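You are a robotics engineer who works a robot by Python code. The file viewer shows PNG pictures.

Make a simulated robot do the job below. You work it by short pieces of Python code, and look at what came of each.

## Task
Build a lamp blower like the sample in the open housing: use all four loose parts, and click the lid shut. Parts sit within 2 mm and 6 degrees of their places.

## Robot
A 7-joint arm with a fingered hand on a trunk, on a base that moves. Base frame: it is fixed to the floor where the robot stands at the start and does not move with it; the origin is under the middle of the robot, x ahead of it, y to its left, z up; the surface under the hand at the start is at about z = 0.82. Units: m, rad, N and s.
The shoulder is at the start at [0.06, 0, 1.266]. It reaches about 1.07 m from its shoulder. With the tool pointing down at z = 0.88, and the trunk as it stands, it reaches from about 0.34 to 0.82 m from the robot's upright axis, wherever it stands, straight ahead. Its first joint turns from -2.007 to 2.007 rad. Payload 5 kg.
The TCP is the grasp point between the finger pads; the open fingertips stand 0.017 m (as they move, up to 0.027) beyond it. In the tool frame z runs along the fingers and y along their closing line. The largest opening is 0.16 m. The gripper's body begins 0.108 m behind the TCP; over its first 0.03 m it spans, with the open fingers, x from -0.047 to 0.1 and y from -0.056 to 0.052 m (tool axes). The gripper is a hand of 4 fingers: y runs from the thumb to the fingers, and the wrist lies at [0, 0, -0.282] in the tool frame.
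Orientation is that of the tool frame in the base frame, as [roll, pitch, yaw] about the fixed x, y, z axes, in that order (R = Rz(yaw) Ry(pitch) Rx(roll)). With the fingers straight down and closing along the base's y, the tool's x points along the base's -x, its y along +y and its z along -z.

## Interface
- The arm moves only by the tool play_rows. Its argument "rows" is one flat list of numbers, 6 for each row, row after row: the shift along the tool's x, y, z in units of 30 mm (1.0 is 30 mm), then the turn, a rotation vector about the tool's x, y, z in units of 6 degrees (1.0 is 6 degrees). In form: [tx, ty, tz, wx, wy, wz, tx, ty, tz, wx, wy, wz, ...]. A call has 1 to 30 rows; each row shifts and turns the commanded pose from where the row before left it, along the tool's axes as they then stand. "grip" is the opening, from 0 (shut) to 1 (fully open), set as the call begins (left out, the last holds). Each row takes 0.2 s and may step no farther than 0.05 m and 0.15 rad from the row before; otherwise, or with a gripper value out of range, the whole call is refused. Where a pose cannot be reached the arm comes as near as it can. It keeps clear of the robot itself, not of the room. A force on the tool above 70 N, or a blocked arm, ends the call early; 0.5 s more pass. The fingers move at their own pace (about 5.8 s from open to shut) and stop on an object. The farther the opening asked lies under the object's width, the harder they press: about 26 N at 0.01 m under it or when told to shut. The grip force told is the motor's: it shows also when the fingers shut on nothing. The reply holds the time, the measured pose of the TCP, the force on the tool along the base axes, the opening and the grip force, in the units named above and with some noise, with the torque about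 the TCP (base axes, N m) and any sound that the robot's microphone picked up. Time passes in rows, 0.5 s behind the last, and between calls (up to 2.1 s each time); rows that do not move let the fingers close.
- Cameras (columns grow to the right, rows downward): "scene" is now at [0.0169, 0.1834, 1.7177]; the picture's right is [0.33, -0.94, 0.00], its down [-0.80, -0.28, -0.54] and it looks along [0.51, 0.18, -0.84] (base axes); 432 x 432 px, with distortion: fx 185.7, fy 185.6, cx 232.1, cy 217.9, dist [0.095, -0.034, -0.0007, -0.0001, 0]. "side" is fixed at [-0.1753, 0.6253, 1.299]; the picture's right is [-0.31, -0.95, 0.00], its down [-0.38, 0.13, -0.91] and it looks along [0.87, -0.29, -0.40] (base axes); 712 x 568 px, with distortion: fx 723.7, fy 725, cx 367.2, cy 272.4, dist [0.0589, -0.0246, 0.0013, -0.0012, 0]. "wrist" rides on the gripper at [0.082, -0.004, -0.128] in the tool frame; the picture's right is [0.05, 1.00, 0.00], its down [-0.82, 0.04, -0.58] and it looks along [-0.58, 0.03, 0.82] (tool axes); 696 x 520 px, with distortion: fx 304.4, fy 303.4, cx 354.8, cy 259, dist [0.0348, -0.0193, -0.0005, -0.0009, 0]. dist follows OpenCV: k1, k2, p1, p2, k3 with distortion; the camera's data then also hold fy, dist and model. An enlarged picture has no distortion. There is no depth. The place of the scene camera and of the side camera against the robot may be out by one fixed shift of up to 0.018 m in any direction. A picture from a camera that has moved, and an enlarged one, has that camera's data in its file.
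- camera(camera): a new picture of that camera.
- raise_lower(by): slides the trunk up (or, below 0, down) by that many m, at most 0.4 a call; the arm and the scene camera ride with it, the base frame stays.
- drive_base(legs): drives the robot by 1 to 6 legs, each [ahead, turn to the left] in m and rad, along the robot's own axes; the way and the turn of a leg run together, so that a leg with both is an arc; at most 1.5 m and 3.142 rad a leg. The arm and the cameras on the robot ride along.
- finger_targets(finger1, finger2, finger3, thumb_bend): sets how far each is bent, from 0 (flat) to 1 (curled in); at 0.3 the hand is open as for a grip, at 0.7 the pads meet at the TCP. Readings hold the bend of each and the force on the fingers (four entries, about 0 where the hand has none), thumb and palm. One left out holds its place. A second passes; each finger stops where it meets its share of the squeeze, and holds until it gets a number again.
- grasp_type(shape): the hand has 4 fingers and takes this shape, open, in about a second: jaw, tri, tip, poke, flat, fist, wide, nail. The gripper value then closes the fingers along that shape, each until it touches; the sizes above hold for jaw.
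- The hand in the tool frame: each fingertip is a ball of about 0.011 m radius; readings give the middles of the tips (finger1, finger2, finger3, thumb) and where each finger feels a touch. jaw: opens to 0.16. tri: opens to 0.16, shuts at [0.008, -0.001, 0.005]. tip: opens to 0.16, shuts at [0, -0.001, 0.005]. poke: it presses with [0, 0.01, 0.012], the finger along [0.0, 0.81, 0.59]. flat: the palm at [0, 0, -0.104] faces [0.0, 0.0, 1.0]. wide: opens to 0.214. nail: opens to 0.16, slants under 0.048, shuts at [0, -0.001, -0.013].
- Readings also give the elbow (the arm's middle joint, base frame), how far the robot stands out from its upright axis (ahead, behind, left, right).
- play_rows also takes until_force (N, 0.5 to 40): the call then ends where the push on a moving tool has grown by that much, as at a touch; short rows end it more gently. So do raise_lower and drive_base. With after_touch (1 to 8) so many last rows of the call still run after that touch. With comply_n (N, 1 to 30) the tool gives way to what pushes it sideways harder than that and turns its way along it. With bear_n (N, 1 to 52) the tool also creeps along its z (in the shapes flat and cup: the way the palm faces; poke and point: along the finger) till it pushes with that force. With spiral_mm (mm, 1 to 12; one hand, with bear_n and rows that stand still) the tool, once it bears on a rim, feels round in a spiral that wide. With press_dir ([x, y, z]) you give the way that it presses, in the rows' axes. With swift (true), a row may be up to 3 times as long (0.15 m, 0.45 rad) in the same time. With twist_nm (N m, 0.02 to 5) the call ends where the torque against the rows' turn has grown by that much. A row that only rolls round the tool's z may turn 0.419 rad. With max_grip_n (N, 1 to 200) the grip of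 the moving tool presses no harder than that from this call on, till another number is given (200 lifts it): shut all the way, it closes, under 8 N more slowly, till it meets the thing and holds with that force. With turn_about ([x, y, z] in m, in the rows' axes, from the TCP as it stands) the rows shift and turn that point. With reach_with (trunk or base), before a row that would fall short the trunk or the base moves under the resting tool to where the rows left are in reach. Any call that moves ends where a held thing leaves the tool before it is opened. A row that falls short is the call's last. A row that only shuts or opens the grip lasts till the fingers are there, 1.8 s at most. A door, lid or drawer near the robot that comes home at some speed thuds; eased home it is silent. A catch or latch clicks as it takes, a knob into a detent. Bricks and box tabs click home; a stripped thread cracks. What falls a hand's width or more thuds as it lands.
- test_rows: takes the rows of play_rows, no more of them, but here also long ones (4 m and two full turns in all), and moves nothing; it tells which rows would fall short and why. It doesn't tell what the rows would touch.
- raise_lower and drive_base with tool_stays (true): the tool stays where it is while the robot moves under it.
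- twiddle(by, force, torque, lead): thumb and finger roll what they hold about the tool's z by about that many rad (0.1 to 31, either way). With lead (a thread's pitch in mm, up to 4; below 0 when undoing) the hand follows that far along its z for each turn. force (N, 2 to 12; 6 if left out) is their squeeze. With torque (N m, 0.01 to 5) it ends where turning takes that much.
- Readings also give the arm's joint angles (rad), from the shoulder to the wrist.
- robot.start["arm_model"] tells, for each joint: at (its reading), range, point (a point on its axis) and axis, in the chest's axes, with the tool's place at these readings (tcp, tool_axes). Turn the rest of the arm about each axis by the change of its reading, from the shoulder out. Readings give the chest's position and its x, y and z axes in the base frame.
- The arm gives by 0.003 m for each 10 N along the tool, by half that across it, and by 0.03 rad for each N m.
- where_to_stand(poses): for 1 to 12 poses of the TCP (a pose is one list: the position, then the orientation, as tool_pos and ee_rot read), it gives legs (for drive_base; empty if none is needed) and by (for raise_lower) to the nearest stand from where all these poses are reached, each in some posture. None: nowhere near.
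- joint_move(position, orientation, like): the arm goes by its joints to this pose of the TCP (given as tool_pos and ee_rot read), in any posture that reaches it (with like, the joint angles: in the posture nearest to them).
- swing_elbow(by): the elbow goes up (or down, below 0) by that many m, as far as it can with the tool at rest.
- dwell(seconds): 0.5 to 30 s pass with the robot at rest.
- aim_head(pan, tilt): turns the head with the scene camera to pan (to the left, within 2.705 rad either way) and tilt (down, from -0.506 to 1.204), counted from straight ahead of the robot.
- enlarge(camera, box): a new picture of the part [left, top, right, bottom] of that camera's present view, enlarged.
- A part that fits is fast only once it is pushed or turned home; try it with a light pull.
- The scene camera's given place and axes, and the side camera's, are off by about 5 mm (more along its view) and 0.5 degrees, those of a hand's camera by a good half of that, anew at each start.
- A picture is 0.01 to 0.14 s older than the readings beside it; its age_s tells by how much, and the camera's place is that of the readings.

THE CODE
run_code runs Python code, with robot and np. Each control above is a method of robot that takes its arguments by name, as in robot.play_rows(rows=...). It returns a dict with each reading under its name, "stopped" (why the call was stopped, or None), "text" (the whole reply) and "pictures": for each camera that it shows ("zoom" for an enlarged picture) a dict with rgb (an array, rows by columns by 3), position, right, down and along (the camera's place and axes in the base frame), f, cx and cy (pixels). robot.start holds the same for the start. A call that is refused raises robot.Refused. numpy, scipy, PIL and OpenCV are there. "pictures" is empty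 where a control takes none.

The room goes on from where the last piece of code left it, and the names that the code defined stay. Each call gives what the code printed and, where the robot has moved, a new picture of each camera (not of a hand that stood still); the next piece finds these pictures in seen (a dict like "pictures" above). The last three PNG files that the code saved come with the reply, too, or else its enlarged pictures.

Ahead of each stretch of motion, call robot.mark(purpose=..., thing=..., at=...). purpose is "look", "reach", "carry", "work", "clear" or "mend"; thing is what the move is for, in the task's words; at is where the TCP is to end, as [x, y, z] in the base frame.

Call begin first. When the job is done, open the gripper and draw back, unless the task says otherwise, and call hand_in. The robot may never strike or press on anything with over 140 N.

Request:
begin()

```text
The code runs in /workdir/runs/start0.
t: 0.0
tool_pos: [0.593, 0.1359, 1.1158]
ee_rot: [-3.141, 0.001, 3.141]
contact_force: [0.6, 0.3, 0.4]
ft_torque: [0.0, 0.02, 0.03]
finger_gap: 0.1598
finger_force: 0.0
shape: jaw
bend: [0.3, 0.3, 0.3, 0.3]
finger forces: [0.0, 0.1, 0.0, 0.0, 0.0, 0.1]
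fingertips: [[0.0294, 0.0903, 0.0069], [0.0007, 0.0896, 0.0066], [-0.0298, 0.0907, 0.0073], [-0.0002, -0.0924, 0.0045]]
joint angles: [-0.117, 0.466, 0.168, 1.731, -0.394, 1.114, -1.552]
elbow: [0.2656, 0.0295, 1.5955]
trunk travel left (down, up): [-0.875, 0.115]
robot x, y, heading: [0.0021, 0.0024, 0.002]
stands out: [0.652, 0.302, 0.345, 0.345]
chest position: [0.001, -0.0003, 1.2657]
chest axes: [[1.0, 0.0, -0.0001], [0.0, 1.0, -0.0001], [0.0001, 0.0001, 1.0]]
head pan, tilt: [0.333, 1.0]
at 0 s; pictures: scene, wrist, side
```

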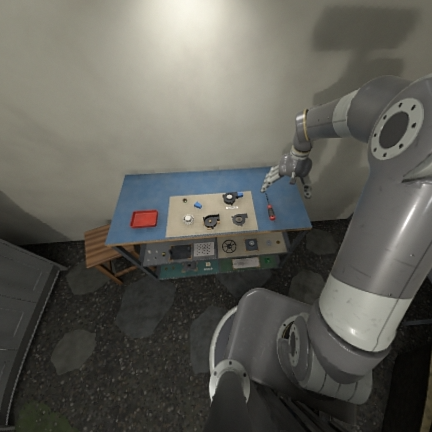

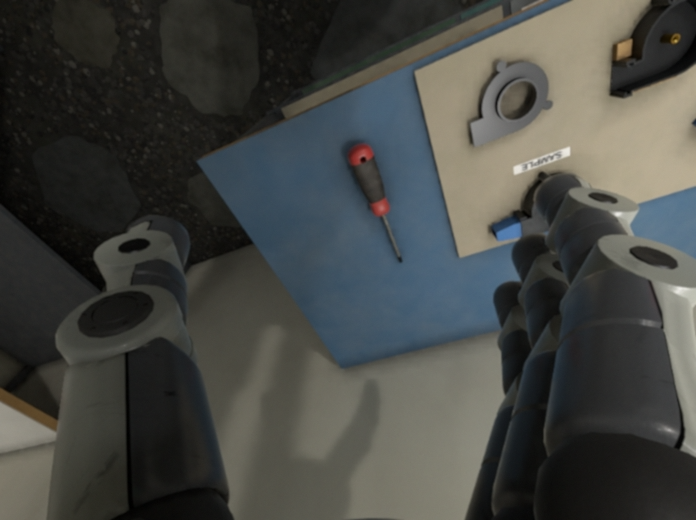

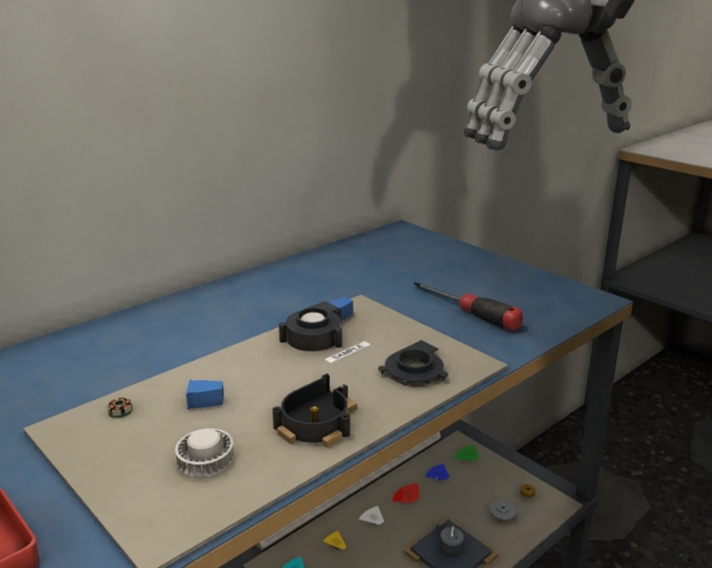

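```python
from PIL import Image
import json
print(robot.start.keys())
for k,v in robot.start.items():
    if k not in('pictures','text'): print(k,v)
for n,p in robot.start['pictures'].items():
    print(n,{k:v for k,v in p.items() if k!='rgb'})
def save(p,name):
    Image.fromarray(p['rgb'].astype(np.uint8)).save(name)
r=robot.enlarge(camera='side',box=[260,360,370,460]); z1=r['pictures']['zoom']; save(z1,'a.png'); print(r['text'])
r=robot.enlarge(camera='side',box=[265,275,375,375]); z2=r['pictures']['zoom']; save(z2,'b.png')
r=robot.enlarge(camera='side',box=[365,320,465,410]); z3=r['pictures']['zoom']; save(z3,'c.png')
print({k:v for k,v in z3.items() if k!='rgb'}, z3['rgb'].shape)
```

```text
dict_keys(['stopped', 'text', 't', 'tool_pos', 'ee_rot', 'contact_force', 'ft_torque', 'finger_gap', 'finger_force', 'shape', 'bend', 'finger forces', 'fingertips', 'joint angles', 'elbow', 'trunk travel left (down, up)', 'robot x, y, heading', 'stands out', 'chest position', 'chest axes', 'head pan, tilt', 'pictures', 'arm_model'])
stopped None
t 0.0
tool_pos [0.593, 0.1359, 1.1158]
ee_rot [-3.141, 0.001, 3.141]
contact_force [0.6, 0.3, 0.4]
ft_torque [0.0, 0.02, 0.03]
finger_gap 0.1598
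finger_force 0.0
shape jaw
bend [0.3, 0.3, 0.3, 0.3]
finger forces [0.0, 0.1, 0.0, 0.0, 0.0, 0.1]
fingertips [[0.0294, 0.0903, 0.0069], [0.0007, 0.0896, 0.0066], [-0.0298, 0.0907, 0.0073], [-0.0002, -0.0924, 0.0045]]
joint angles [-0.117, 0.466, 0.168, 1.731, -0.394, 1.114, -1.552]
elbow [0.2656, 0.0295, 1.5955]
trunk travel left (down, up) [-0.875, 0.115]
robot x, y, heading [0.0021, 0.0024, 0.002]
stands out [0.652, 0.302, 0.345, 0.345]
chest position [0.001, -0.0003, 1.2657]
chest axes [[1.0, 0.0, -0.0001], [0.0, 1.0, -0.0001], [0.0001, 0.0001, 1.0]]
head pan, tilt [0.333, 1.0]
arm_model {'at': [-0.11624, 0.46635, 0.16825, 1.73154, -0.39444, 1.11422, -1.55212], 'range': [[-1.95477, 1.95477], [-0.31416, 2.70526], [-2.56563, 2.56563], [0.03491, 2.56563], [-2.86234, 2.86234], [-2.86234, 2.86234], [-3.00197, 3.00197]], 'point': [[0.0599, -0.0001, -0.0999], [0.0599, -0.0001, 0.0001], [0.1118, 0.0059, 0.1037], [0.2665, 0.0306, 0.3281], [0.3866, 0.0666, 0.2872], [0.5931, 0.1353, 0.132], [0.5932, 0.1353, 0.062]], 'axis': [[0.0001, 0.0001, -1.0], [-0.116, 0.9933, 0.0001], [0.4466, 0.052, 0.8932], [-0.2629, 0.9619, 0.0754], [0.7728, 0.2567, -0.5804], [-0.0159, 0.866, -0.4999], [0.0003, 0.0004, -1.0]], 'slides': [False, False, False, False, False, False, False], 'tcp': [0.5932, 0.1354, -0.1497], 'tool_axes': [[-1.0, 0.0001, -0.0003], [0.0001, 1.0, 0.0004], [0.0003, 0.0004, -1.0]]}
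scene {'position': array([0.0169, 0.1834, 1.7177]), 'right': array([ 3.276e-01, -9.448e-01,  1.000e-04]), 'down': array([-0.795 , -0.2757, -0.5404]), 'along': array([ 0.5106,  0.1769, -0.8414]), 'f': 185.7, 'cx': 232.1, 'cy': 217.9, 'fy': 185.6, 'dist': array([ 0.095 , -0.034 , -0.0007, -0.0001,  0.    ]), 'model': 'radial', 'age_s': 0.019}
wrist {'position': array([0.5116, 0.132 , 1.2442]), 'right': array([-0.0529,  0.9986,  0.001 ]), 'down': array([0.8146, 0.0426, 0.5786]), 'along': array([ 0.5777,  0.0314, -0.8156]), 'f': 304.4, 'cx': 354.8, 'cy': 259.0, 'fy': 303.4, 'dist': array([ 0.0348, -0.0193, -0.0005, -0.0009,  0.    ]), 'model': 'radial', 'age_s': 0.03}
side {'position': array([-0.1753,  0.6253,  1.299 ]), 'right': array([-0.3135, -0.9496,  0.    ]), 'down': array([-0.3841,  0.1268, -0.9145]), 'along': array([ 0.8684, -0.2867, -0.4045]), 'f': 723.7, 'cx': 367.2, 'cy': 272.4, 'fy': 725.0, 'dist': array([ 0.0589, -0.0246,  0.0013, -0.0012,  0.    ]), 'model': 'radial', 'age_s': 0.022}
5.76 times; it has an f, cx and cy of its own
{'position': array([-0.1753,  0.6253,  1.299 ]), 'right': array([-0.3135, -0.9496,  0.    ]), 'down': array([-0.3841,  0.1268, -0.9145]), 'along': array([ 0.8684, -0.2867, -0.4045]), 'f': 4615.3, 'cx': 51.5, 'cy': -302.5, 'age_s': 0.022} (571, 712, 3)
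at 0 s; pictures: a.png, b.png, c.png
```

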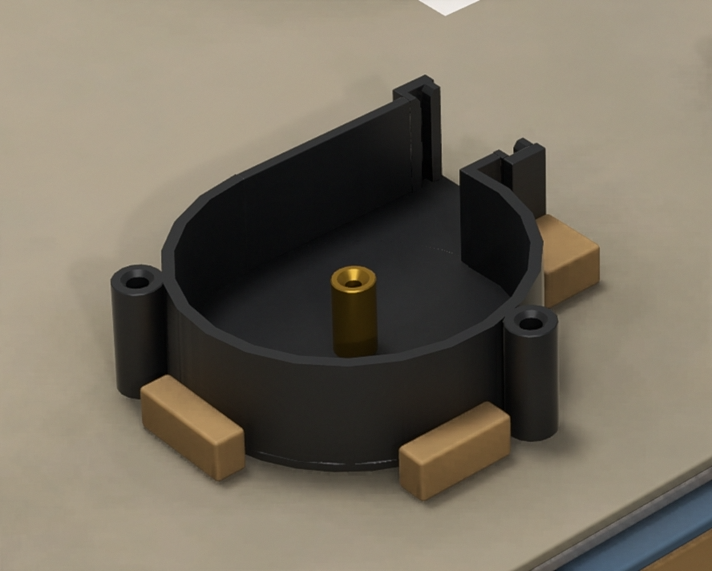

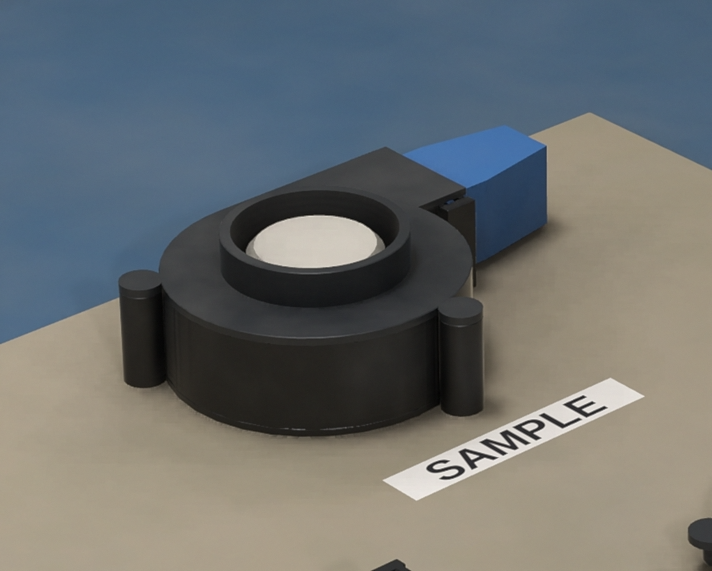

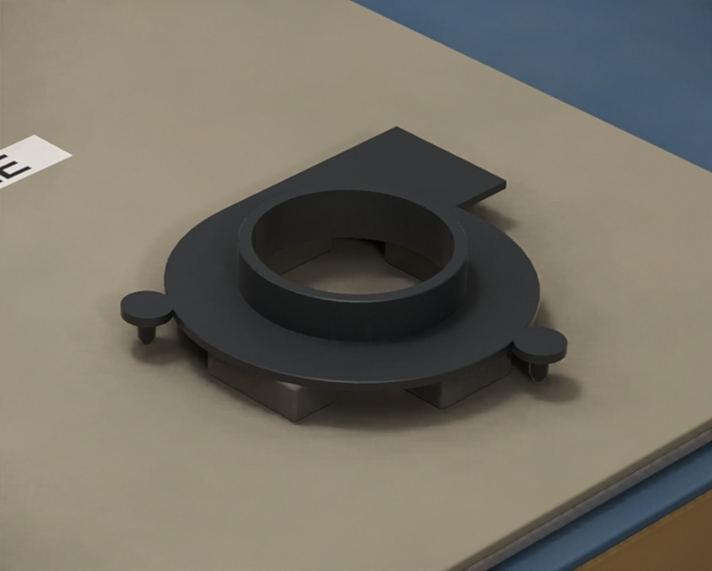

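```python
r=robot.enlarge(camera='side',box=[90,380,150,435]); z4=r['pictures']['zoom']; save(z4,'a.png'); print(r['text'])
r=robot.enlarge(camera='side',box=[170,365,240,425]); z5=r['pictures']['zoom']; save(z5,'b.png')
r=robot.enlarge(camera='side',box=[165,415,245,485]); z6=r['pictures']['zoom']; save(z6,'c.png')
```

```text
10.45 times; it has an f, cx and cy of its own
at 0 s; pictures: a.png, b.png, c.png
```

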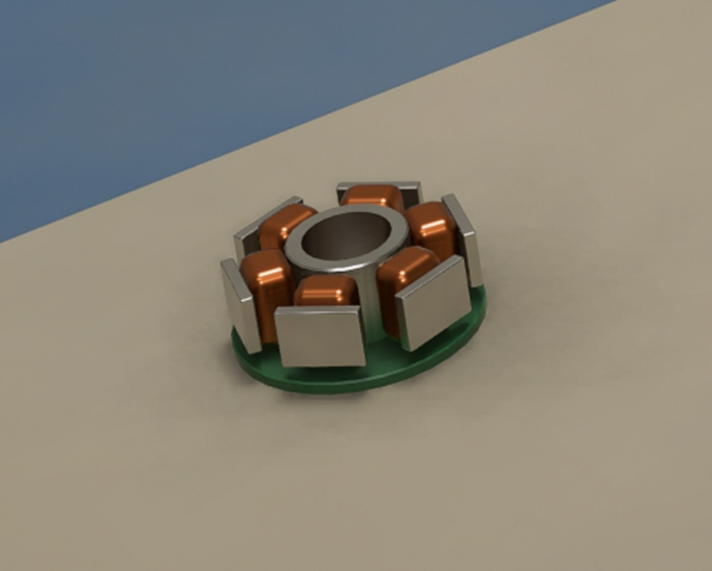

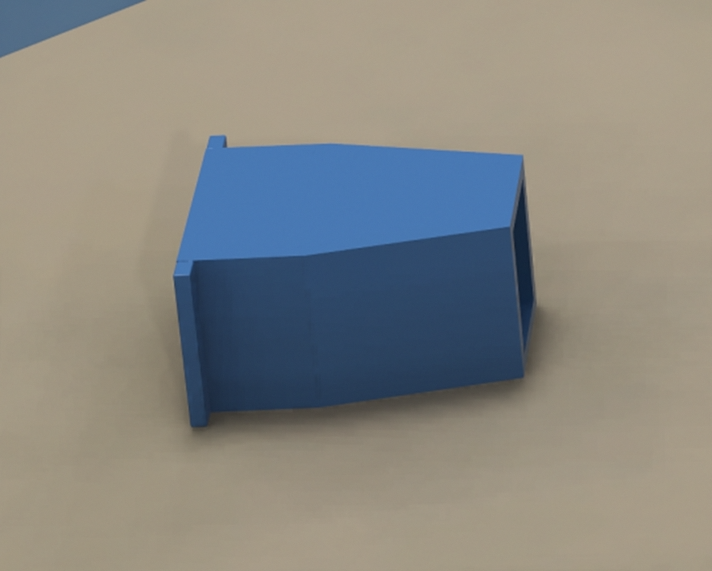

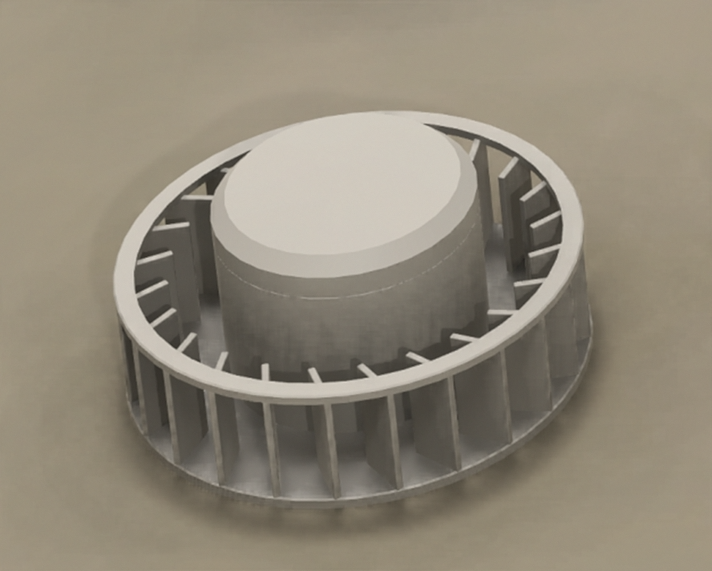

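```python
r=robot.enlarge(camera='scene',box=[170,180,260,245]); s0=r['pictures']['zoom']; save(s0,'a.png'); print(r['text'])
r=robot.enlarge(camera='wrist',box=[590,0,696,110]); w1=r['pictures']['zoom']; save(w1,'b.png'); print(r['text'])
r=robot.enlarge(camera='wrist',box=[455,50,570,155]); w2=r['pictures']['zoom']; save(w2,'c.png'); print(r['text'])
```

```text
4.84 times; it has an f, cx and cy of its own
4.50 times; it has an f, cx and cy of its own
4.98 times; it has an f, cx and cy of its own
at 0 s; pictures: a.png, b.png, c.png
```

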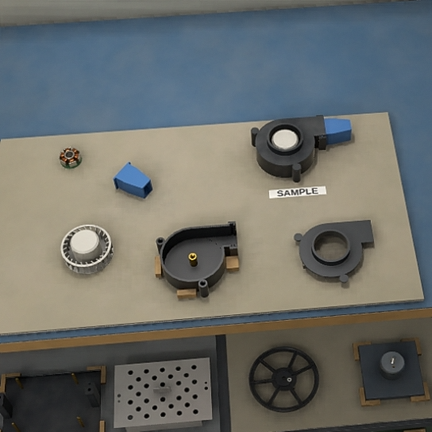

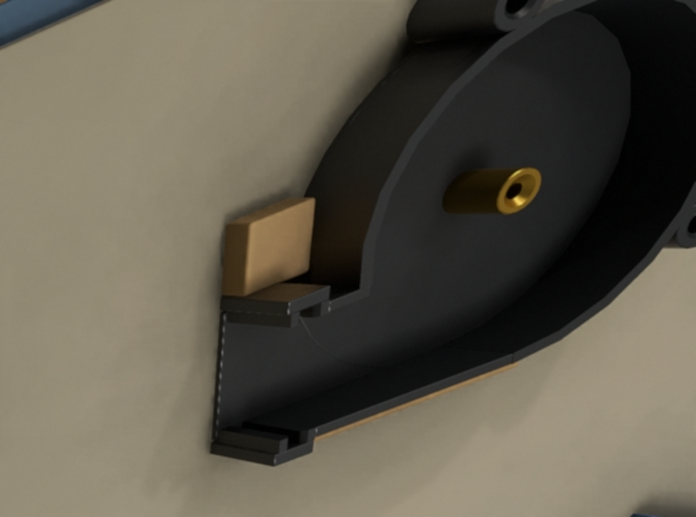

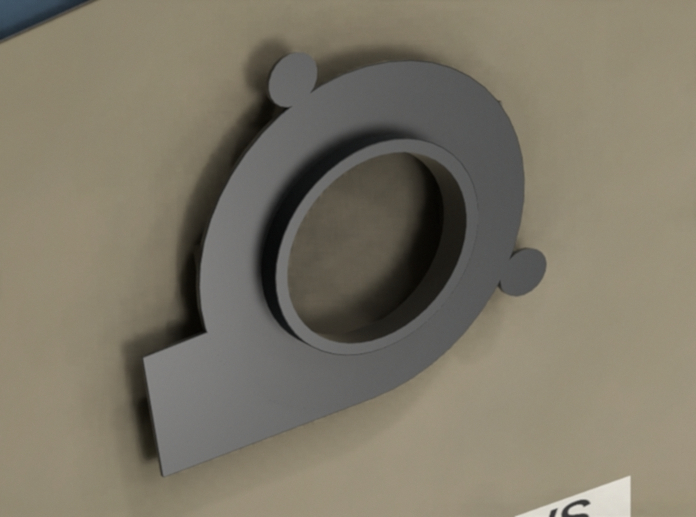

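```python
import cv2
from scipy.spatial.transform import Rotation as Rot
from scipy.optimize import least_squares
np.set_printoptions(precision=4,suppress=True,linewidth=150)
def camR(p):
    R=np.array([p['right'],p['down'],p['along']],float).T
    U,_,Vt=np.linalg.svd(R); return U@Vt
def ray(p,uv):
    if 'dist' in p and p['dist'] is not None:
        K=np.array([[p['f'],0,p['cx']],[0,p.get('fy',p['f']),p['cy']],[0,0,1]])
        x,y=cv2.undistortPoints(np.array([[uv]],float),K,np.array(p['dist'],float))[0,0]
    else:
        x=(uv[0]-p['cx'])/p['f']; y=(uv[1]-p['cy'])/p.get('fy',p['f'])
    d=camR(p)@np.array([x,y,1]); return np.array(p['position'],float),d/np.linalg.norm(d)
def onz(p,uv,z):
    o,d=ray(p,uv); return o+d*(z-o[2])/d[2]
def tri(obs):
    A=np.zeros((3,3));b=np.zeros(3)
    rs=[ray(p,uv) for p,uv in obs]
    for o,d in rs:
        M=np.eye(3)-np.outer(d,d);A+=M;b+=M@o
    X=np.linalg.solve(A,b)
    return X,[round(float(np.linalg.norm(np.cross(X-o,d))*1000),1) for o,d in rs]
def proj(p,X):
    X=np.atleast_2d(X); c=(X-p['position'])@camR(p)
    x=c[:,0]/c[:,2];y=c[:,1]/c[:,2]
    if 'dist' in p and p['dist'] is not None:
        k1,k2,p1,p2,k3=p['dist'];r2=x*x+y*y;f=1+k1*r2+k2*r2*r2+k3*r2**3
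        x,y=x*f+2*p1*x*y+p2*(r2+2*x*x),y*f+p1*(r2+2*y*y)+2*p2*x*y
    return np.c_[x*p['f']+p['cx'],y*p.get('fy',p['f'])+p['cy']]
print('post',tri([(z1,(353,277)),(w1,(518,190)),(s0,(192.5,256))]))
print('post sw',tri([(z1,(353,277)),(w1,(518,190))]))
print('post ss',tri([(z1,(353,277)),(s0,(192.5,256))]))
print('lid c1',tri([(z3,(397,127)),(w2,(163,476)),(s0,(371,220))]))
print('lid c2',tri([(z3,(506,180)),(w2,(144,357)),(s0,(374,244))]))
print('lid e1',tri([(z3,(146,304)),(w2,(523,271)),(s0,(298.5,236.5))]))
print('lid e2',tri([(z3,(540,342)),(w2,(293,80)),(s0,(345,278))]))
S=robot.start['pictures']
print('mat c',tri([(S['side'],(507,367)),(S['wrist'],(415,71)),(s0,(424,299))]))
print('mat c',tri([(S['side'],(360,295)),(S['wrist'],(459,257)),(s0,(388,113))]))
print('stator',tri([(z4,(347,235)),(s0,(69.5,155))]))
print('imp',tri([(z6,(343,184)),(s0,(84,241))]))
for a,b in [((210,136),(129,161)),((175,275),(113.5,179)),((523,155),(151,180)),((511,227),(141,189))]:
    print('noz',tri([(z5,a),(s0,b)]))
for z in (z1,w1,w2,s0): print({k:v for k,v in z.items() if k!='rgb'})
```

```text
post (array([0.4887, 0.4732, 0.839 ]), [6.8, 3.1, 3.8])
post sw (array([0.4873, 0.4722, 0.838 ]), [4.9, 4.9])
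post ss (array([0.4893, 0.4721, 0.8368]), [5.2, 5.2])
lid c1 (array([0.6143, 0.2944, 0.8261]), [6.9, 3.6, 3.5])
lid c2 (array([0.5847, 0.2817, 0.8258]), [5.9, 3.9, 3.0])
lid e1 (array([0.5611, 0.3686, 0.8284]), [6.8, 3.1, 3.6])
lid e2 (array([0.5253, 0.3   , 0.8269]), [6.1, 2.2, 3.9])
mat c (array([0.5361, 0.2063, 0.8122]), [5.8, 0.7, 5.4])
mat c (array([0.7948, 0.3231, 0.8155]), [7.1, 6.1, 3.5])
stator (array([0.5806, 0.6769, 0.8301]), [4.7, 4.7])
imp (array([0.4629, 0.5952, 0.8455]), [4.9, 4.9])
noz (array([0.5892, 0.5976, 0.8401]), [5.2, 5.2])
noz (array([0.5585, 0.6044, 0.8399]), [4.7, 4.7])
noz (array([0.572 , 0.5609, 0.8399]), [4.6, 4.6])
noz (array([0.554 , 0.5653, 0.8419]), [5.2, 5.2])
{'position': array([-0.1753,  0.6253,  1.299 ]), 'right': array([-0.3135, -0.9496,  0.    ]), 'down': array([-0.3841,  0.1268, -0.9145]), 'along': array([ 0.8684, -0.2867, -0.4045]), 'f': 4164.9, 'cx': 655.4, 'cy': -501.9, 'age_s': 0.022}
{'position': array([0.5116, 0.132 , 1.2442]), 'right': array([-0.0529,  0.9986,  0.001 ]), 'down': array([0.8146, 0.0426, 0.5786]), 'along': array([ 0.5777,  0.0314, -0.8156]), 'f': 1369.3, 'cx': -919.4, 'cy': 1179.2, 'age_s': 0.03}
{'position': array([0.5116, 0.132 , 1.2442]), 'right': array([-0.0529,  0.9986,  0.001 ]), 'down': array([0.8146, 0.0426, 0.5786]), 'along': array([ 0.5777,  0.0314, -0.8156]), 'f': 1515.9, 'cx': -427.9, 'cy': 1029.8, 'age_s': 0.03}
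{'position': array([0.0169, 0.1834, 1.7177]), 'right': array([ 0.3276, -0.9448,  0.0001]), 'down': array([-0.795 , -0.2757, -0.5404]), 'along': array([ 0.5106,  0.1769, -0.8414]), 'f': 898.3, 'cx': 297.4, 'cy': 241.8, 'age_s': 0.019}
at 0 s; pictures: none, as the robot has not moved
```

```python
r=robot.enlarge(camera='side',box=[450,0,650,160]); h1=r['pictures']['zoom']; save(h1,'a.png'); print(r['text'])
r=robot.enlarge(camera='side',box=[455,85,535,155]); h2=r['pictures']['zoom']; save(h2,'b.png')
r=robot.enlarge(camera='scene',box=[250,135,325,205]); h3=r['pictures']['zoom']; save(h3,'c.png')
```

```text
3.59 times; it has an f, cx and cy of its own
at 0 s; pictures: a.png, b.png, c.png
```

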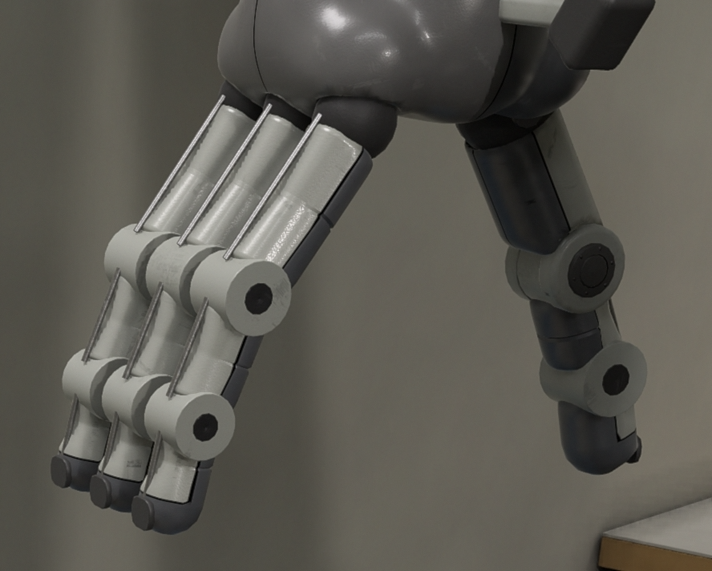

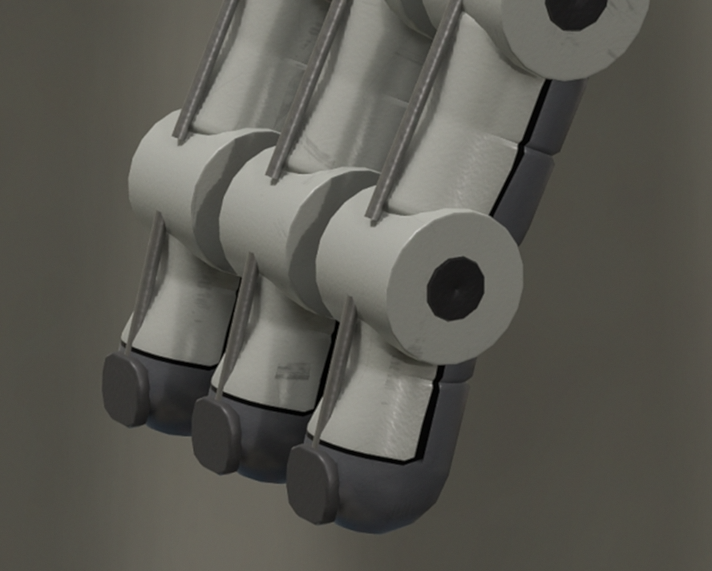

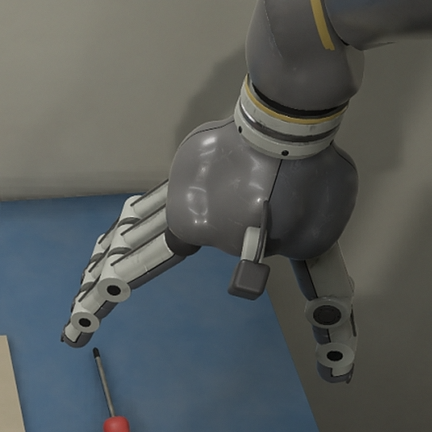

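```python
from PIL import ImageDraw
def rectify(p,c,z,half=0.055,n=880,gamma=0.6,az=0.0,grid=0.01):
    # picture: up = direction az, left = az+90
    u=(np.arange(n)-n/2+0.5)*2*half/n
    U,V=np.meshgrid(u,u)
    ex=np.array([np.cos(az),np.sin(az)]);ey=np.array([-np.sin(az),np.cos(az)])
    XY=np.array(c[:2])+(-V.ravel())[:,None]*ex+(-U.ravel())[:,None]*ey
    uv=proj(p,np.c_[XY,np.full(len(XY),z)]).astype(np.float32)
    im=cv2.remap(p['rgb'].astype(np.uint8),uv[:,0].reshape(n,n),uv[:,1].reshape(n,n),cv2.INTER_CUBIC)
    im=(255*(im/255.)**gamma).astype(np.uint8)
    I=Image.fromarray(im);d=ImageDraw.Draw(I,'RGBA')
    k=int(half/grid)
    for i in range(-k,k+1):
        t=n/2-0.5+i*grid*n/2/half
        col=(255,0,0,110) if i==0 else (0,255,255,60)
        d.line([(t,0),(t,n)],fill=col);d.line([(0,t),(n,t)],fill=col)
        d.text((t+2,2),str(round(-i*grid*1000)),fill=(255,255,0,255));d.text((2,t+2),str(round(-i*grid*1000)),fill=(255,255,0,255))
    return I
def height(p,uvb,uvt,zb):
    B=onz(p,uvb,zb);o,d=ray(p,uvt);t=np.dot(B[:2]-o[:2],d[:2])/np.dot(d[:2],d[:2]);return B,(o+t*d)[2]-zb
zm=0.82
print('wall',height(z1,(345,471),(345,365),zm))
print('boss',height(z1,(536,441),(532,337),zm))
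print('block',height(z1,(421,502),(420,460),zm))
print('inner wall',height(z1,(463,256),(461,170),zm+0.002))
print('post',height(z1,(356,359),(354,290),zm+0.002))
print('stator',height(z4,(322,394),(319,308),zm))
print('noz',height(z5,(192,427),(175,276),zm))
print('imp ring',height(z6,(340,507),(329,399),zm))
P=onz(z1,(353,277),zm+0.018);print(P)
rectify(z1,P,zm+0.025).save('a.png')
```

```text
wall (array([0.4462, 0.4809, 0.82  ]), np.float64(0.023706066481552934))
boss (array([0.4438, 0.4445, 0.82  ]), np.float64(0.023489538004945687))
block (array([0.4329, 0.4699, 0.82  ]), np.float64(0.00941155681914474))
inner wall (array([0.504 , 0.4417, 0.822 ]), np.float64(0.020313924558864493))
post (array([0.4769, 0.4708, 0.822 ]), np.float64(0.015890280394249))
stator (array([0.5596, 0.6774, 0.82  ]), np.float64(0.010780365360946509))
noz (array([0.5498, 0.6014, 0.82  ]), np.float64(0.021377804266473066))
imp ring (array([0.4273, 0.5981, 0.82  ]), np.float64(0.0162367388657908))
[0.481  0.4699 0.838 ]
at 0 s; pictures: a.png
```

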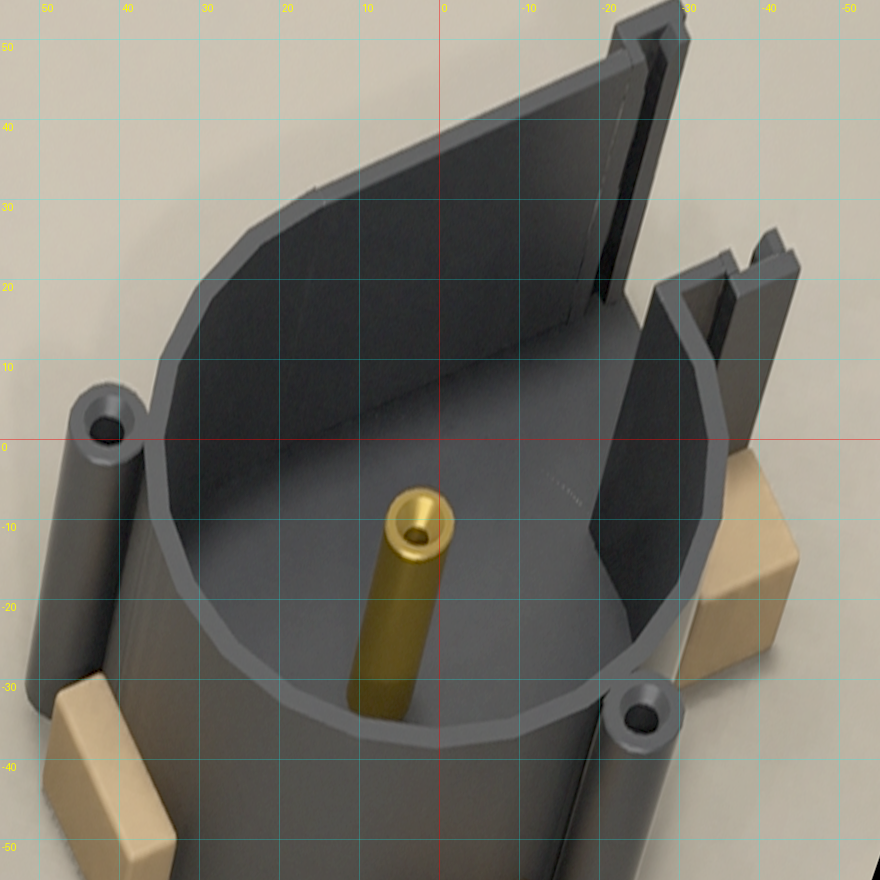

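```python
from scipy.spatial.transform import Slerp
def Rdown(psi_deg):
    # tool z down, tool y at azimuth psi
    a=np.radians(psi_deg); y=np.array([np.cos(a),np.sin(a),0]); z=np.array([0,0,-1.]); return np.c_[np.cross(y,z),y,z]
def rpy(R): return Rot.from_matrix(R).as_euler('xyz')
def pose(r): return np.array(r['tool_pos'],float),Rot.from_euler('xyz',r['ee_rot']).as_matrix()
poses=[list(p)+list(rpy(Rdown(a))) for p,a in [((0.585,0.68,0.84),90),((0.585,0.68,0.95),90),((0.485,0.47,0.85),77),((0.46,0.595,0.85),77),((0.57,0.58,0.85),-16),((0.53,0.43,0.85),24),((0.56,0.32,0.85),60)]]
poses=[[float(v) for v in p] for p in poses]
print(robot.where_to_stand(poses=poses)['text'])
r=robot.enlarge(camera='scene',box=[150,230,400,432]); save(r['pictures']['zoom'],'a.png')
for uv in [(106,245),(312,226),(160,280),(287,268)]:
    print(uv,onz(S['scene'],uv,0.815),onz(S['scene'],uv,0.0),onz(S['scene'],uv,0.2))
for uv in [(236,308),(210,350),(218,385)]:
    print(uv,onz(S['scene'],uv,0.25))
```

```text
legs: [[0.0, 0.983], [0.2704, 0.0], [0.0, -0.983]]
by: 0.0
(106, 245) [0.1974 0.9283 0.815 ] [0.3604 1.6008 0.    ] [0.3204 1.4357 0.2   ]
(312, 226) [ 0.6591 -0.0621  0.815 ] [ 1.2388 -0.2837  0.    ] [ 1.0966 -0.2293  0.2   ]
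(160, 280) [0.1281 0.5784 0.815 ] [0.2286 0.935  0.    ] [0.2039 0.8475 0.2   ]
(287, 268) [0.3782 0.0257 0.815 ] [ 0.7043 -0.1167 -0.    ] [ 0.6243 -0.0817  0.2   ]
(236, 308) [0.202  0.2182 0.25  ]
(210, 350) [-0.0712  0.2996  0.25  ]
(218, 385) [-0.2022  0.1932  0.25  ]
at 0 s; pictures: scene, wrist, side, a.png
```

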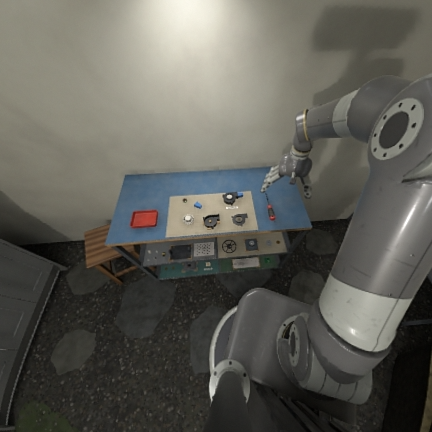

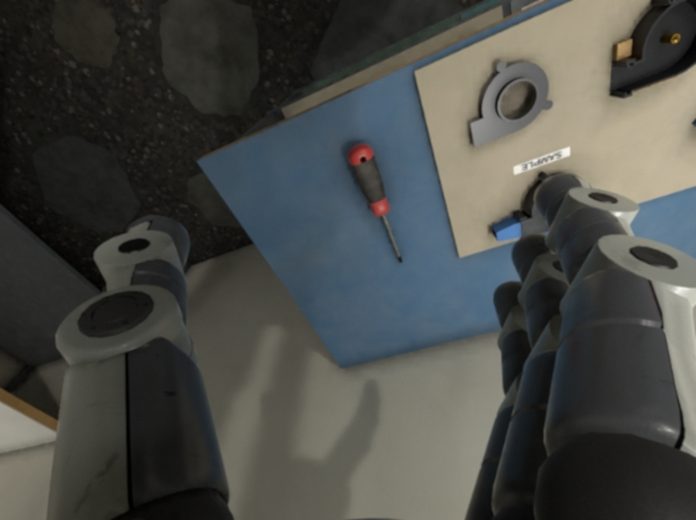

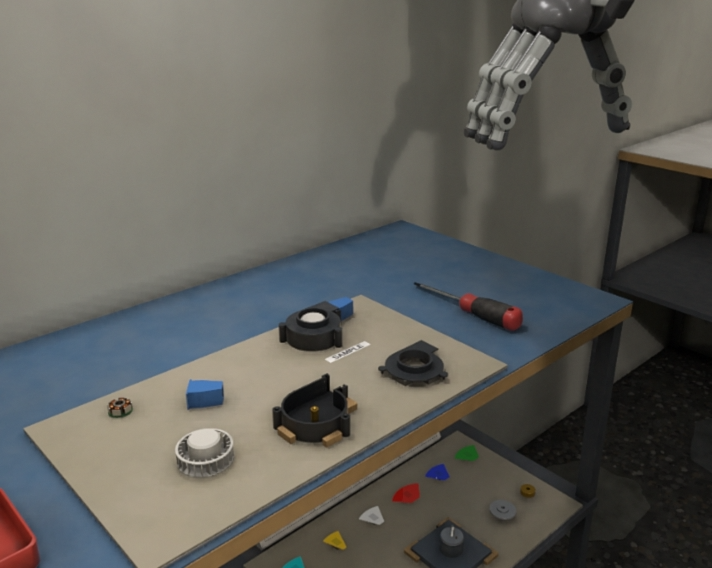

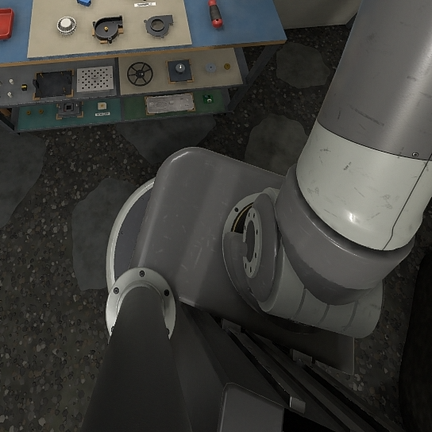

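```python
LOG=[]
def show(r,full=False):
    global last
    last=r; LOG.append({k:v for k,v in r.items() if k!='pictures'})
    if full: print(r['text']); return
    keep=[l for l in r['text'].split('\n') if not l.startswith(('elbow','trunk travel','robot x','stands out','chest','head pan'))]
    print('\n'.join(keep))
def zoom(cam,X,full,zf=6.0):
    # enlarge about world point X; full = a present full picture of that camera
    H,W=full['rgb'].shape[:2]; u,v=proj(full,np.array(X,float))[0]
    w,h=W/zf/2,H/zf/2
    u=np.clip(u,w,W-w);v=np.clip(v,h,H-h)
    return robot.enlarge(camera=cam,box=[int(round(u-w)),int(round(v-h)),int(round(u+w)),int(round(v+h))])['pictures']['zoom']
def cam(n): return robot.camera(camera=n)['pictures'][n]
robot.mark(purpose='reach',thing='stator (loose part)',at=[0.448,0.594,1.116])
r=robot.drive_base(legs=[[0,0.65],[0.14,0.1]]); show(r,True)
```

```text
t: 3.1
tool_pos: [0.4489, 0.5925, 1.1168]
ee_rot: [-3.14, 0.003, -2.393]
contact_force: [-0.6, -1.2, 1.7]
ft_torque: [0.05, -0.07, 0.03]
finger_gap: 0.1598
finger_force: 0.0
shape: jaw
bend: [0.3, 0.3, 0.3, 0.3]
finger forces: [0.0, 0.0, 0.0, 0.1, 0.0, 0.0]
fingertips: [[0.0299, 0.0896, 0.0063], [0.0003, 0.0905, 0.0061], [-0.0303, 0.0901, 0.0062], [-0.0002, -0.0924, 0.0045]]
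joint angles: [-0.117, 0.466, 0.169, 1.731, -0.394, 1.115, -1.552]
elbow: [0.2835, 0.2965, 1.5948]
trunk travel left (down, up): [-0.875, 0.115]
robot x, y, heading: [0.1068, 0.0945, 0.753]
stands out: [0.65, 0.302, 0.345, 0.345]
chest position: [0.1071, 0.0893, 1.2661]
chest axes: [[0.7325, 0.6808, 0.0013], [-0.6808, 0.7325, 0.0], [-0.001, -0.0009, 1.0]]
head pan, tilt: [0.333, 1.0]
at 3 s; pictures: scene, wrist, side
```

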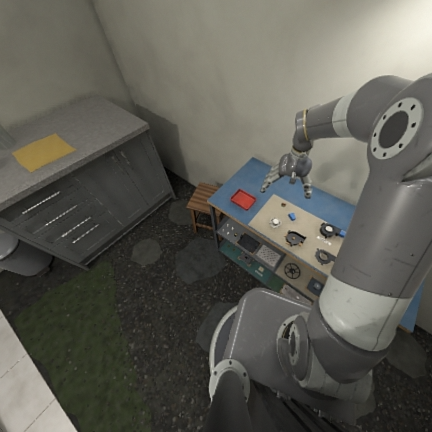

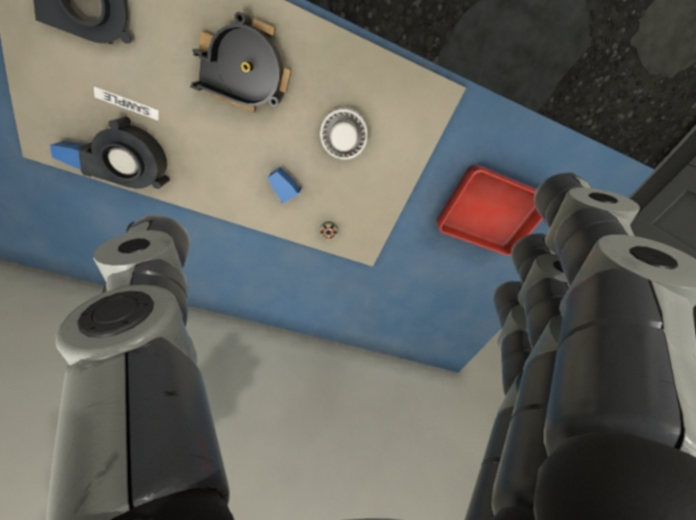

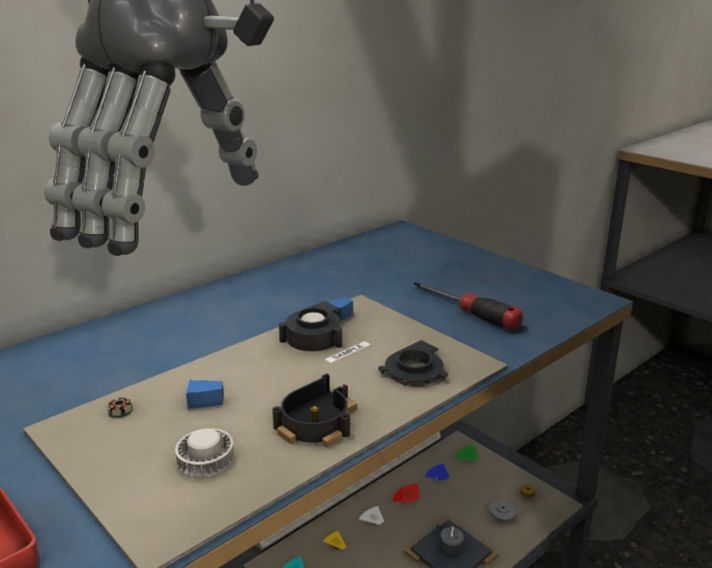

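```python
S1=dict(seen); r1=last
def ezoom(camn,u,v,zf=6.0):
    W,H={'wrist':(696,520),'side':(712,568),'scene':(432,432)}[camn]; w,h=W/zf/2,H/zf/2
    u=np.clip(u,w,W-w);v=np.clip(v,h,H-h)
    return robot.enlarge(camera=camn,box=[int(round(u-w)),int(round(v-h)),int(round(u+w)),int(round(v+h))])['pictures']['zoom']
wh=ezoom('wrist',242,62,4.5); wi=ezoom('wrist',344,133); wn=ezoom('wrist',305,205); wl=ezoom('wrist',85,30); ws=ezoom('wrist',110,150,5)
save(wh,'a.png');save(wi,'b.png');save(wn,'c.png')
for z in (S1['wrist'],wh,wi,wn): print({k:v for k,v in z.items() if k!='rgb'})
```

```text
{'position': array([0.3929, 0.5345, 1.2457]), 'right': array([-0.718 ,  0.6961, -0.    ]), 'down': array([0.568 , 0.586 , 0.5779]), 'along': array([ 0.4022,  0.4149, -0.8161]), 'f': 304.4, 'cx': 354.8, 'cy': 259.0, 'fy': 303.4, 'dist': array([ 0.0348, -0.0193, -0.0005, -0.0009,  0.    ]), 'model': 'radial', 'age_s': 0.037}
{'position': array([0.3929, 0.5345, 1.2457]), 'right': array([-0.718 ,  0.6961, -0.    ]), 'down': array([0.568 , 0.586 , 0.5779]), 'along': array([ 0.4022,  0.4149, -0.8161]), 'f': 1376.1, 'cx': 849.5, 'cy': 1137.8, 'age_s': 0.037}
{'position': array([0.3929, 0.5345, 1.2457]), 'right': array([-0.718 ,  0.6961, -0.    ]), 'down': array([0.568 , 0.586 , 0.5779]), 'along': array([ 0.4022,  0.4149, -0.8161]), 'f': 1833.4, 'cx': 412.2, 'cy': 1013.8, 'age_s': 0.037}
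{'position': array([0.3929, 0.5345, 1.2457]), 'right': array([-0.718 ,  0.6961, -0.    ]), 'down': array([0.568 , 0.586 , 0.5779]), 'along': array([ 0.4022,  0.4149, -0.8161]), 'f': 1830.9, 'cx': 645.6, 'cy': 583.0, 'age_s': 0.037}
at 3 s; pictures: a.png, b.png, c.png
```

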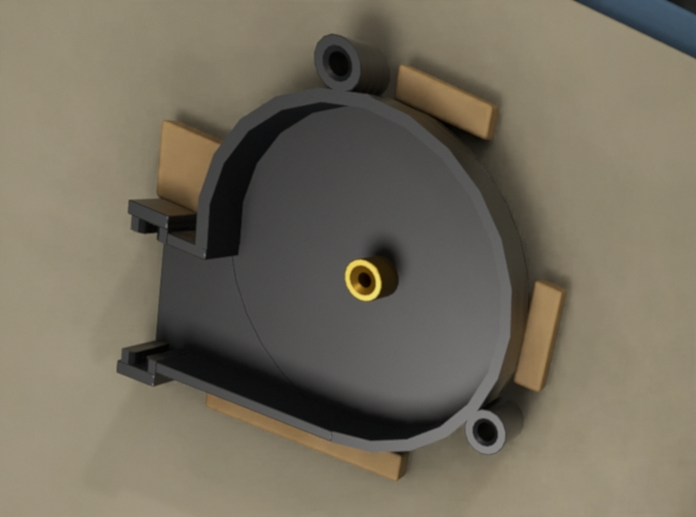

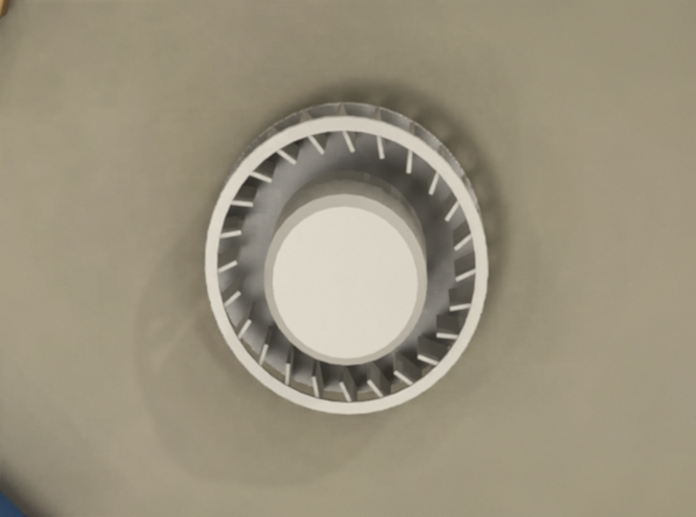

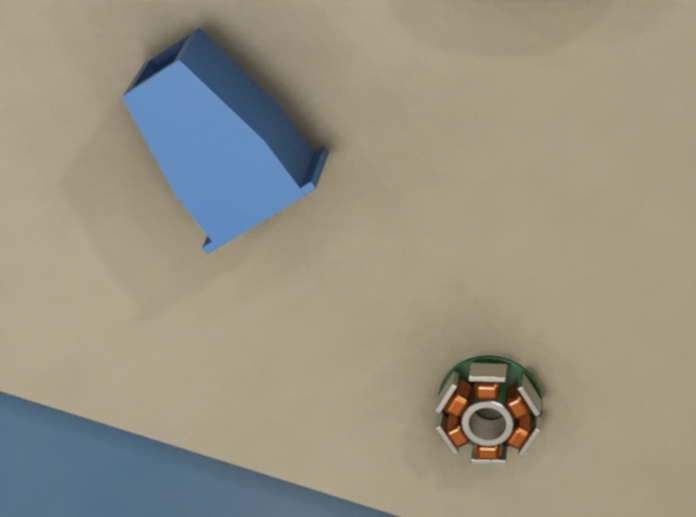

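```python
# bundle adjustment.  obs: (point name, camera kind, pose id, picture, uv)
OBS=[]
def ob(name,kind,pid,p,uv,s=1.0): OBS.append((name,kind,pid,{k:v for k,v in p.items() if k!='rgb'},np.array(uv,float),s))
ob('post','side',0,z1,(353,277));ob('post','wrist',0,w1,(518,190));ob('post','scene',0,s0,(192.5,256));ob('post','wrist',1,wh,(363.5,279.5))
ob('bossA','side',0,z1,(136,278));ob('bossA','wrist',1,wh,(485.5,432));ob('bossA','scene',0,s0,(160,241))
ob('bossB','side',0,z1,(531,319));ob('bossB','wrist',1,wh,(337.5,63));ob('bossB','scene',0,s0,(203,284))
for n,a,b,c in [('lidc1',(397,127),(163,476),(371,220)),('lidc2',(506,180),(144,357),(374,244)),('lidA',(146,304),(523,271),(298.5,236.5)),('lidB',(540,342),(293,80),(345,278))]:
    ob(n,'side',0,z3,a);ob(n,'wrist',0,w2,b);ob(n,'scene',0,s0,c)
ob('stator','side',0,z4,(347,235),2);ob('stator','wrist',1,wn,(488,423));ob('stator','scene',0,s0,(69.5,155))
ob('imp','side',0,z6,(343,184),2);ob('imp','wrist',1,wi,(345,282.5));ob('imp','scene',0,s0,(84,241))
for n,a,b in [('n1',(210,136),(208,253)),('n2',(175,275),(316,189)),('n3',(523,155),(123,96)),('n4',(511,227),(181,59))]:
    ob(n,'side',0,z5,a,2);ob(n,'wrist',1,wn,b)
ob('m1','side',0,S['side'],(507,367));ob('m1','wrist',0,S['wrist'],(415,71));ob('m1','scene',0,s0,(424,299))
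ob('m2','side',0,z2,(590,113));ob('m2','wrist',0,S['wrist'],(459,257));ob('m2','scene',0,s0,(388,113));ob('m2','wrist',1,S1['wrist'],(22,156))
ob('m3','side',0,S['side'],(24,429));ob('m3','wrist',1,S1['wrist'],(373,265))
KNOWN={}
def corr(p,kind,c):
    q=dict(p);R=camR(p);d=c[kind]
    q['position']=np.array(p['position'])+R@d[:3]+(c['shift'] if kind!='wrist' else 0)
    R2=R@Rot.from_rotvec(d[3:]).as_matrix();q['right'],q['down'],q['along']=R2.T
    return q
def bundle(verbose=True):
    global CAL,PTS
    names=sorted(set(o[0] for o in OBS)); pids=sorted(set((o[1],o[2]) for o in OBS if o[1]!='side'))
    X0=[]
    for n in names:
        if n in KNOWN: X0.append(KNOWN[n][0])
        else: X0.append(tri([(o[3],o[4]) for o in OBS if o[0]==n])[0])
    def un(x):
        c={'wrist':x[0:6],'side':x[6:12],'scene':x[12:18],'shift':x[18:21]}
        pe=x[21:21+6*len(pids)].reshape(-1,6);X=x[21+6*len(pids):].reshape(-1,3);return c,pe,X
    def res(x):
        c,pe,X=un(x);out=[]
        for n,kind,pid,p,uv,s in OBS:
            q=corr(p,kind,c)
            if kind!='side': q=corr(q,'wrist',{'wrist':pe[pids.index((kind,pid))]})
            out+=list((proj(q,X[names.index(n)])[0]-uv)/s)
        out+=list(c['wrist']/np.array([.002,.002,.003,.004,.004,.004]))
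        for k in('side','scene'): out+=list(c[k]/np.array([.004,.004,.006,.007,.007,.007]))
        out+=list(c['shift']/.008)
        out+=list((pe/np.array([.0004]*3+[.001]*3)).ravel())
        for n,(Xk,s) in KNOWN.items():
            if n in names: out+=list((X[names.index(n)]-Xk)/s)
        return np.array(out)
    x0=np.r_[np.zeros(21+6*len(pids)),np.ravel(X0)]
    sol=least_squares(res,x0,x_scale=1e-3);c,pe,X=un(sol.x);CAL=c;PTS=dict(zip(names,X))
    sd=np.sqrt(np.diag(np.linalg.inv(sol.jac.T@sol.jac)));cs,_,Xs=un(sd)
    if verbose:
        print('cost',sol.cost,len(OBS))
        for k in c: print(k,c[k],cs[k])
        for n,a,b in zip(names,X,Xs): print(n,a,b)
        for i,o in enumerate(OBS):
            e=sol.fun[2*i:2*i+2]
            if np.abs(e).max()>2: print('bad',o[:3],e)
bundle()
C=lambda p,k: corr(p,k,CAL)
rectify(C(wn,'wrist'),PTS['stator'],PTS['stator'][2],half=0.02,n=600,grid=0.005,gamma=0.9).save('a.png')
rectify(C(wh,'wrist'),PTS['post'],PTS['bossA'][2],half=0.06,n=960,gamma=0.7,az=np.radians(25)).save('b.png')
```

```text
cost 11.041495529989076 45
wrist [ 0.0006 -0.0003  0.0014  0.0013  0.0032  0.0054] [0.0015 0.0019 0.0028 0.0032 0.0027 0.0022]
side [-0.0012 -0.0035 -0.0003  0.0036 -0.0042 -0.0014] [0.0033 0.0034 0.004  0.0036 0.0032 0.0039]
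scene [ 0.0006  0.0017 -0.0007  0.0007  0.0018 -0.003 ] [0.0035 0.0035 0.0041 0.0044 0.0042 0.0032]
shift [ 0.0013 -0.0013  0.0106] [0.0041 0.0037 0.0042]
bossA [0.4954 0.5121 0.8566] [0.0026 0.0022 0.0036]
bossB [0.4595 0.444  0.8562] [0.0024 0.0019 0.0036]
imp [0.4653 0.5936 0.859 ] [0.0025 0.0024 0.0037]
lidA [0.562  0.3665 0.8426] [0.0028 0.0019 0.0037]
lidB [0.5263 0.2986 0.842 ] [0.0026 0.0018 0.0037]
lidc1 [0.6134 0.2932 0.8423] [0.003  0.0019 0.0037]
lidc2 [0.5853 0.2805 0.8426] [0.0029 0.0019 0.0037]
m1 [0.5363 0.2062 0.8297] [0.0028 0.0018 0.0041]
m2 [0.7897 0.322  0.8335] [0.0043 0.0023 0.0041]
m3 [0.5807 0.7755 0.8328] [0.0041 0.0035 0.0046]
n1 [0.5902 0.5964 0.8546] [0.0032 0.0026 0.0038]
n2 [0.5603 0.6036 0.8543] [0.003  0.0026 0.0037]
n3 [0.5737 0.5602 0.8546] [0.0031 0.0024 0.0037]
n4 [0.558  0.5639 0.8546] [0.003  0.0024 0.0037]
post [0.4913 0.4707 0.8507] [0.0025 0.002  0.0036]
stator [0.582  0.6759 0.8445] [0.0032 0.0029 0.0039]
bad ('lidc2', 'scene', 0) [ 0.3648 -2.1896]
at 3 s; pictures: a.png, b.png
```

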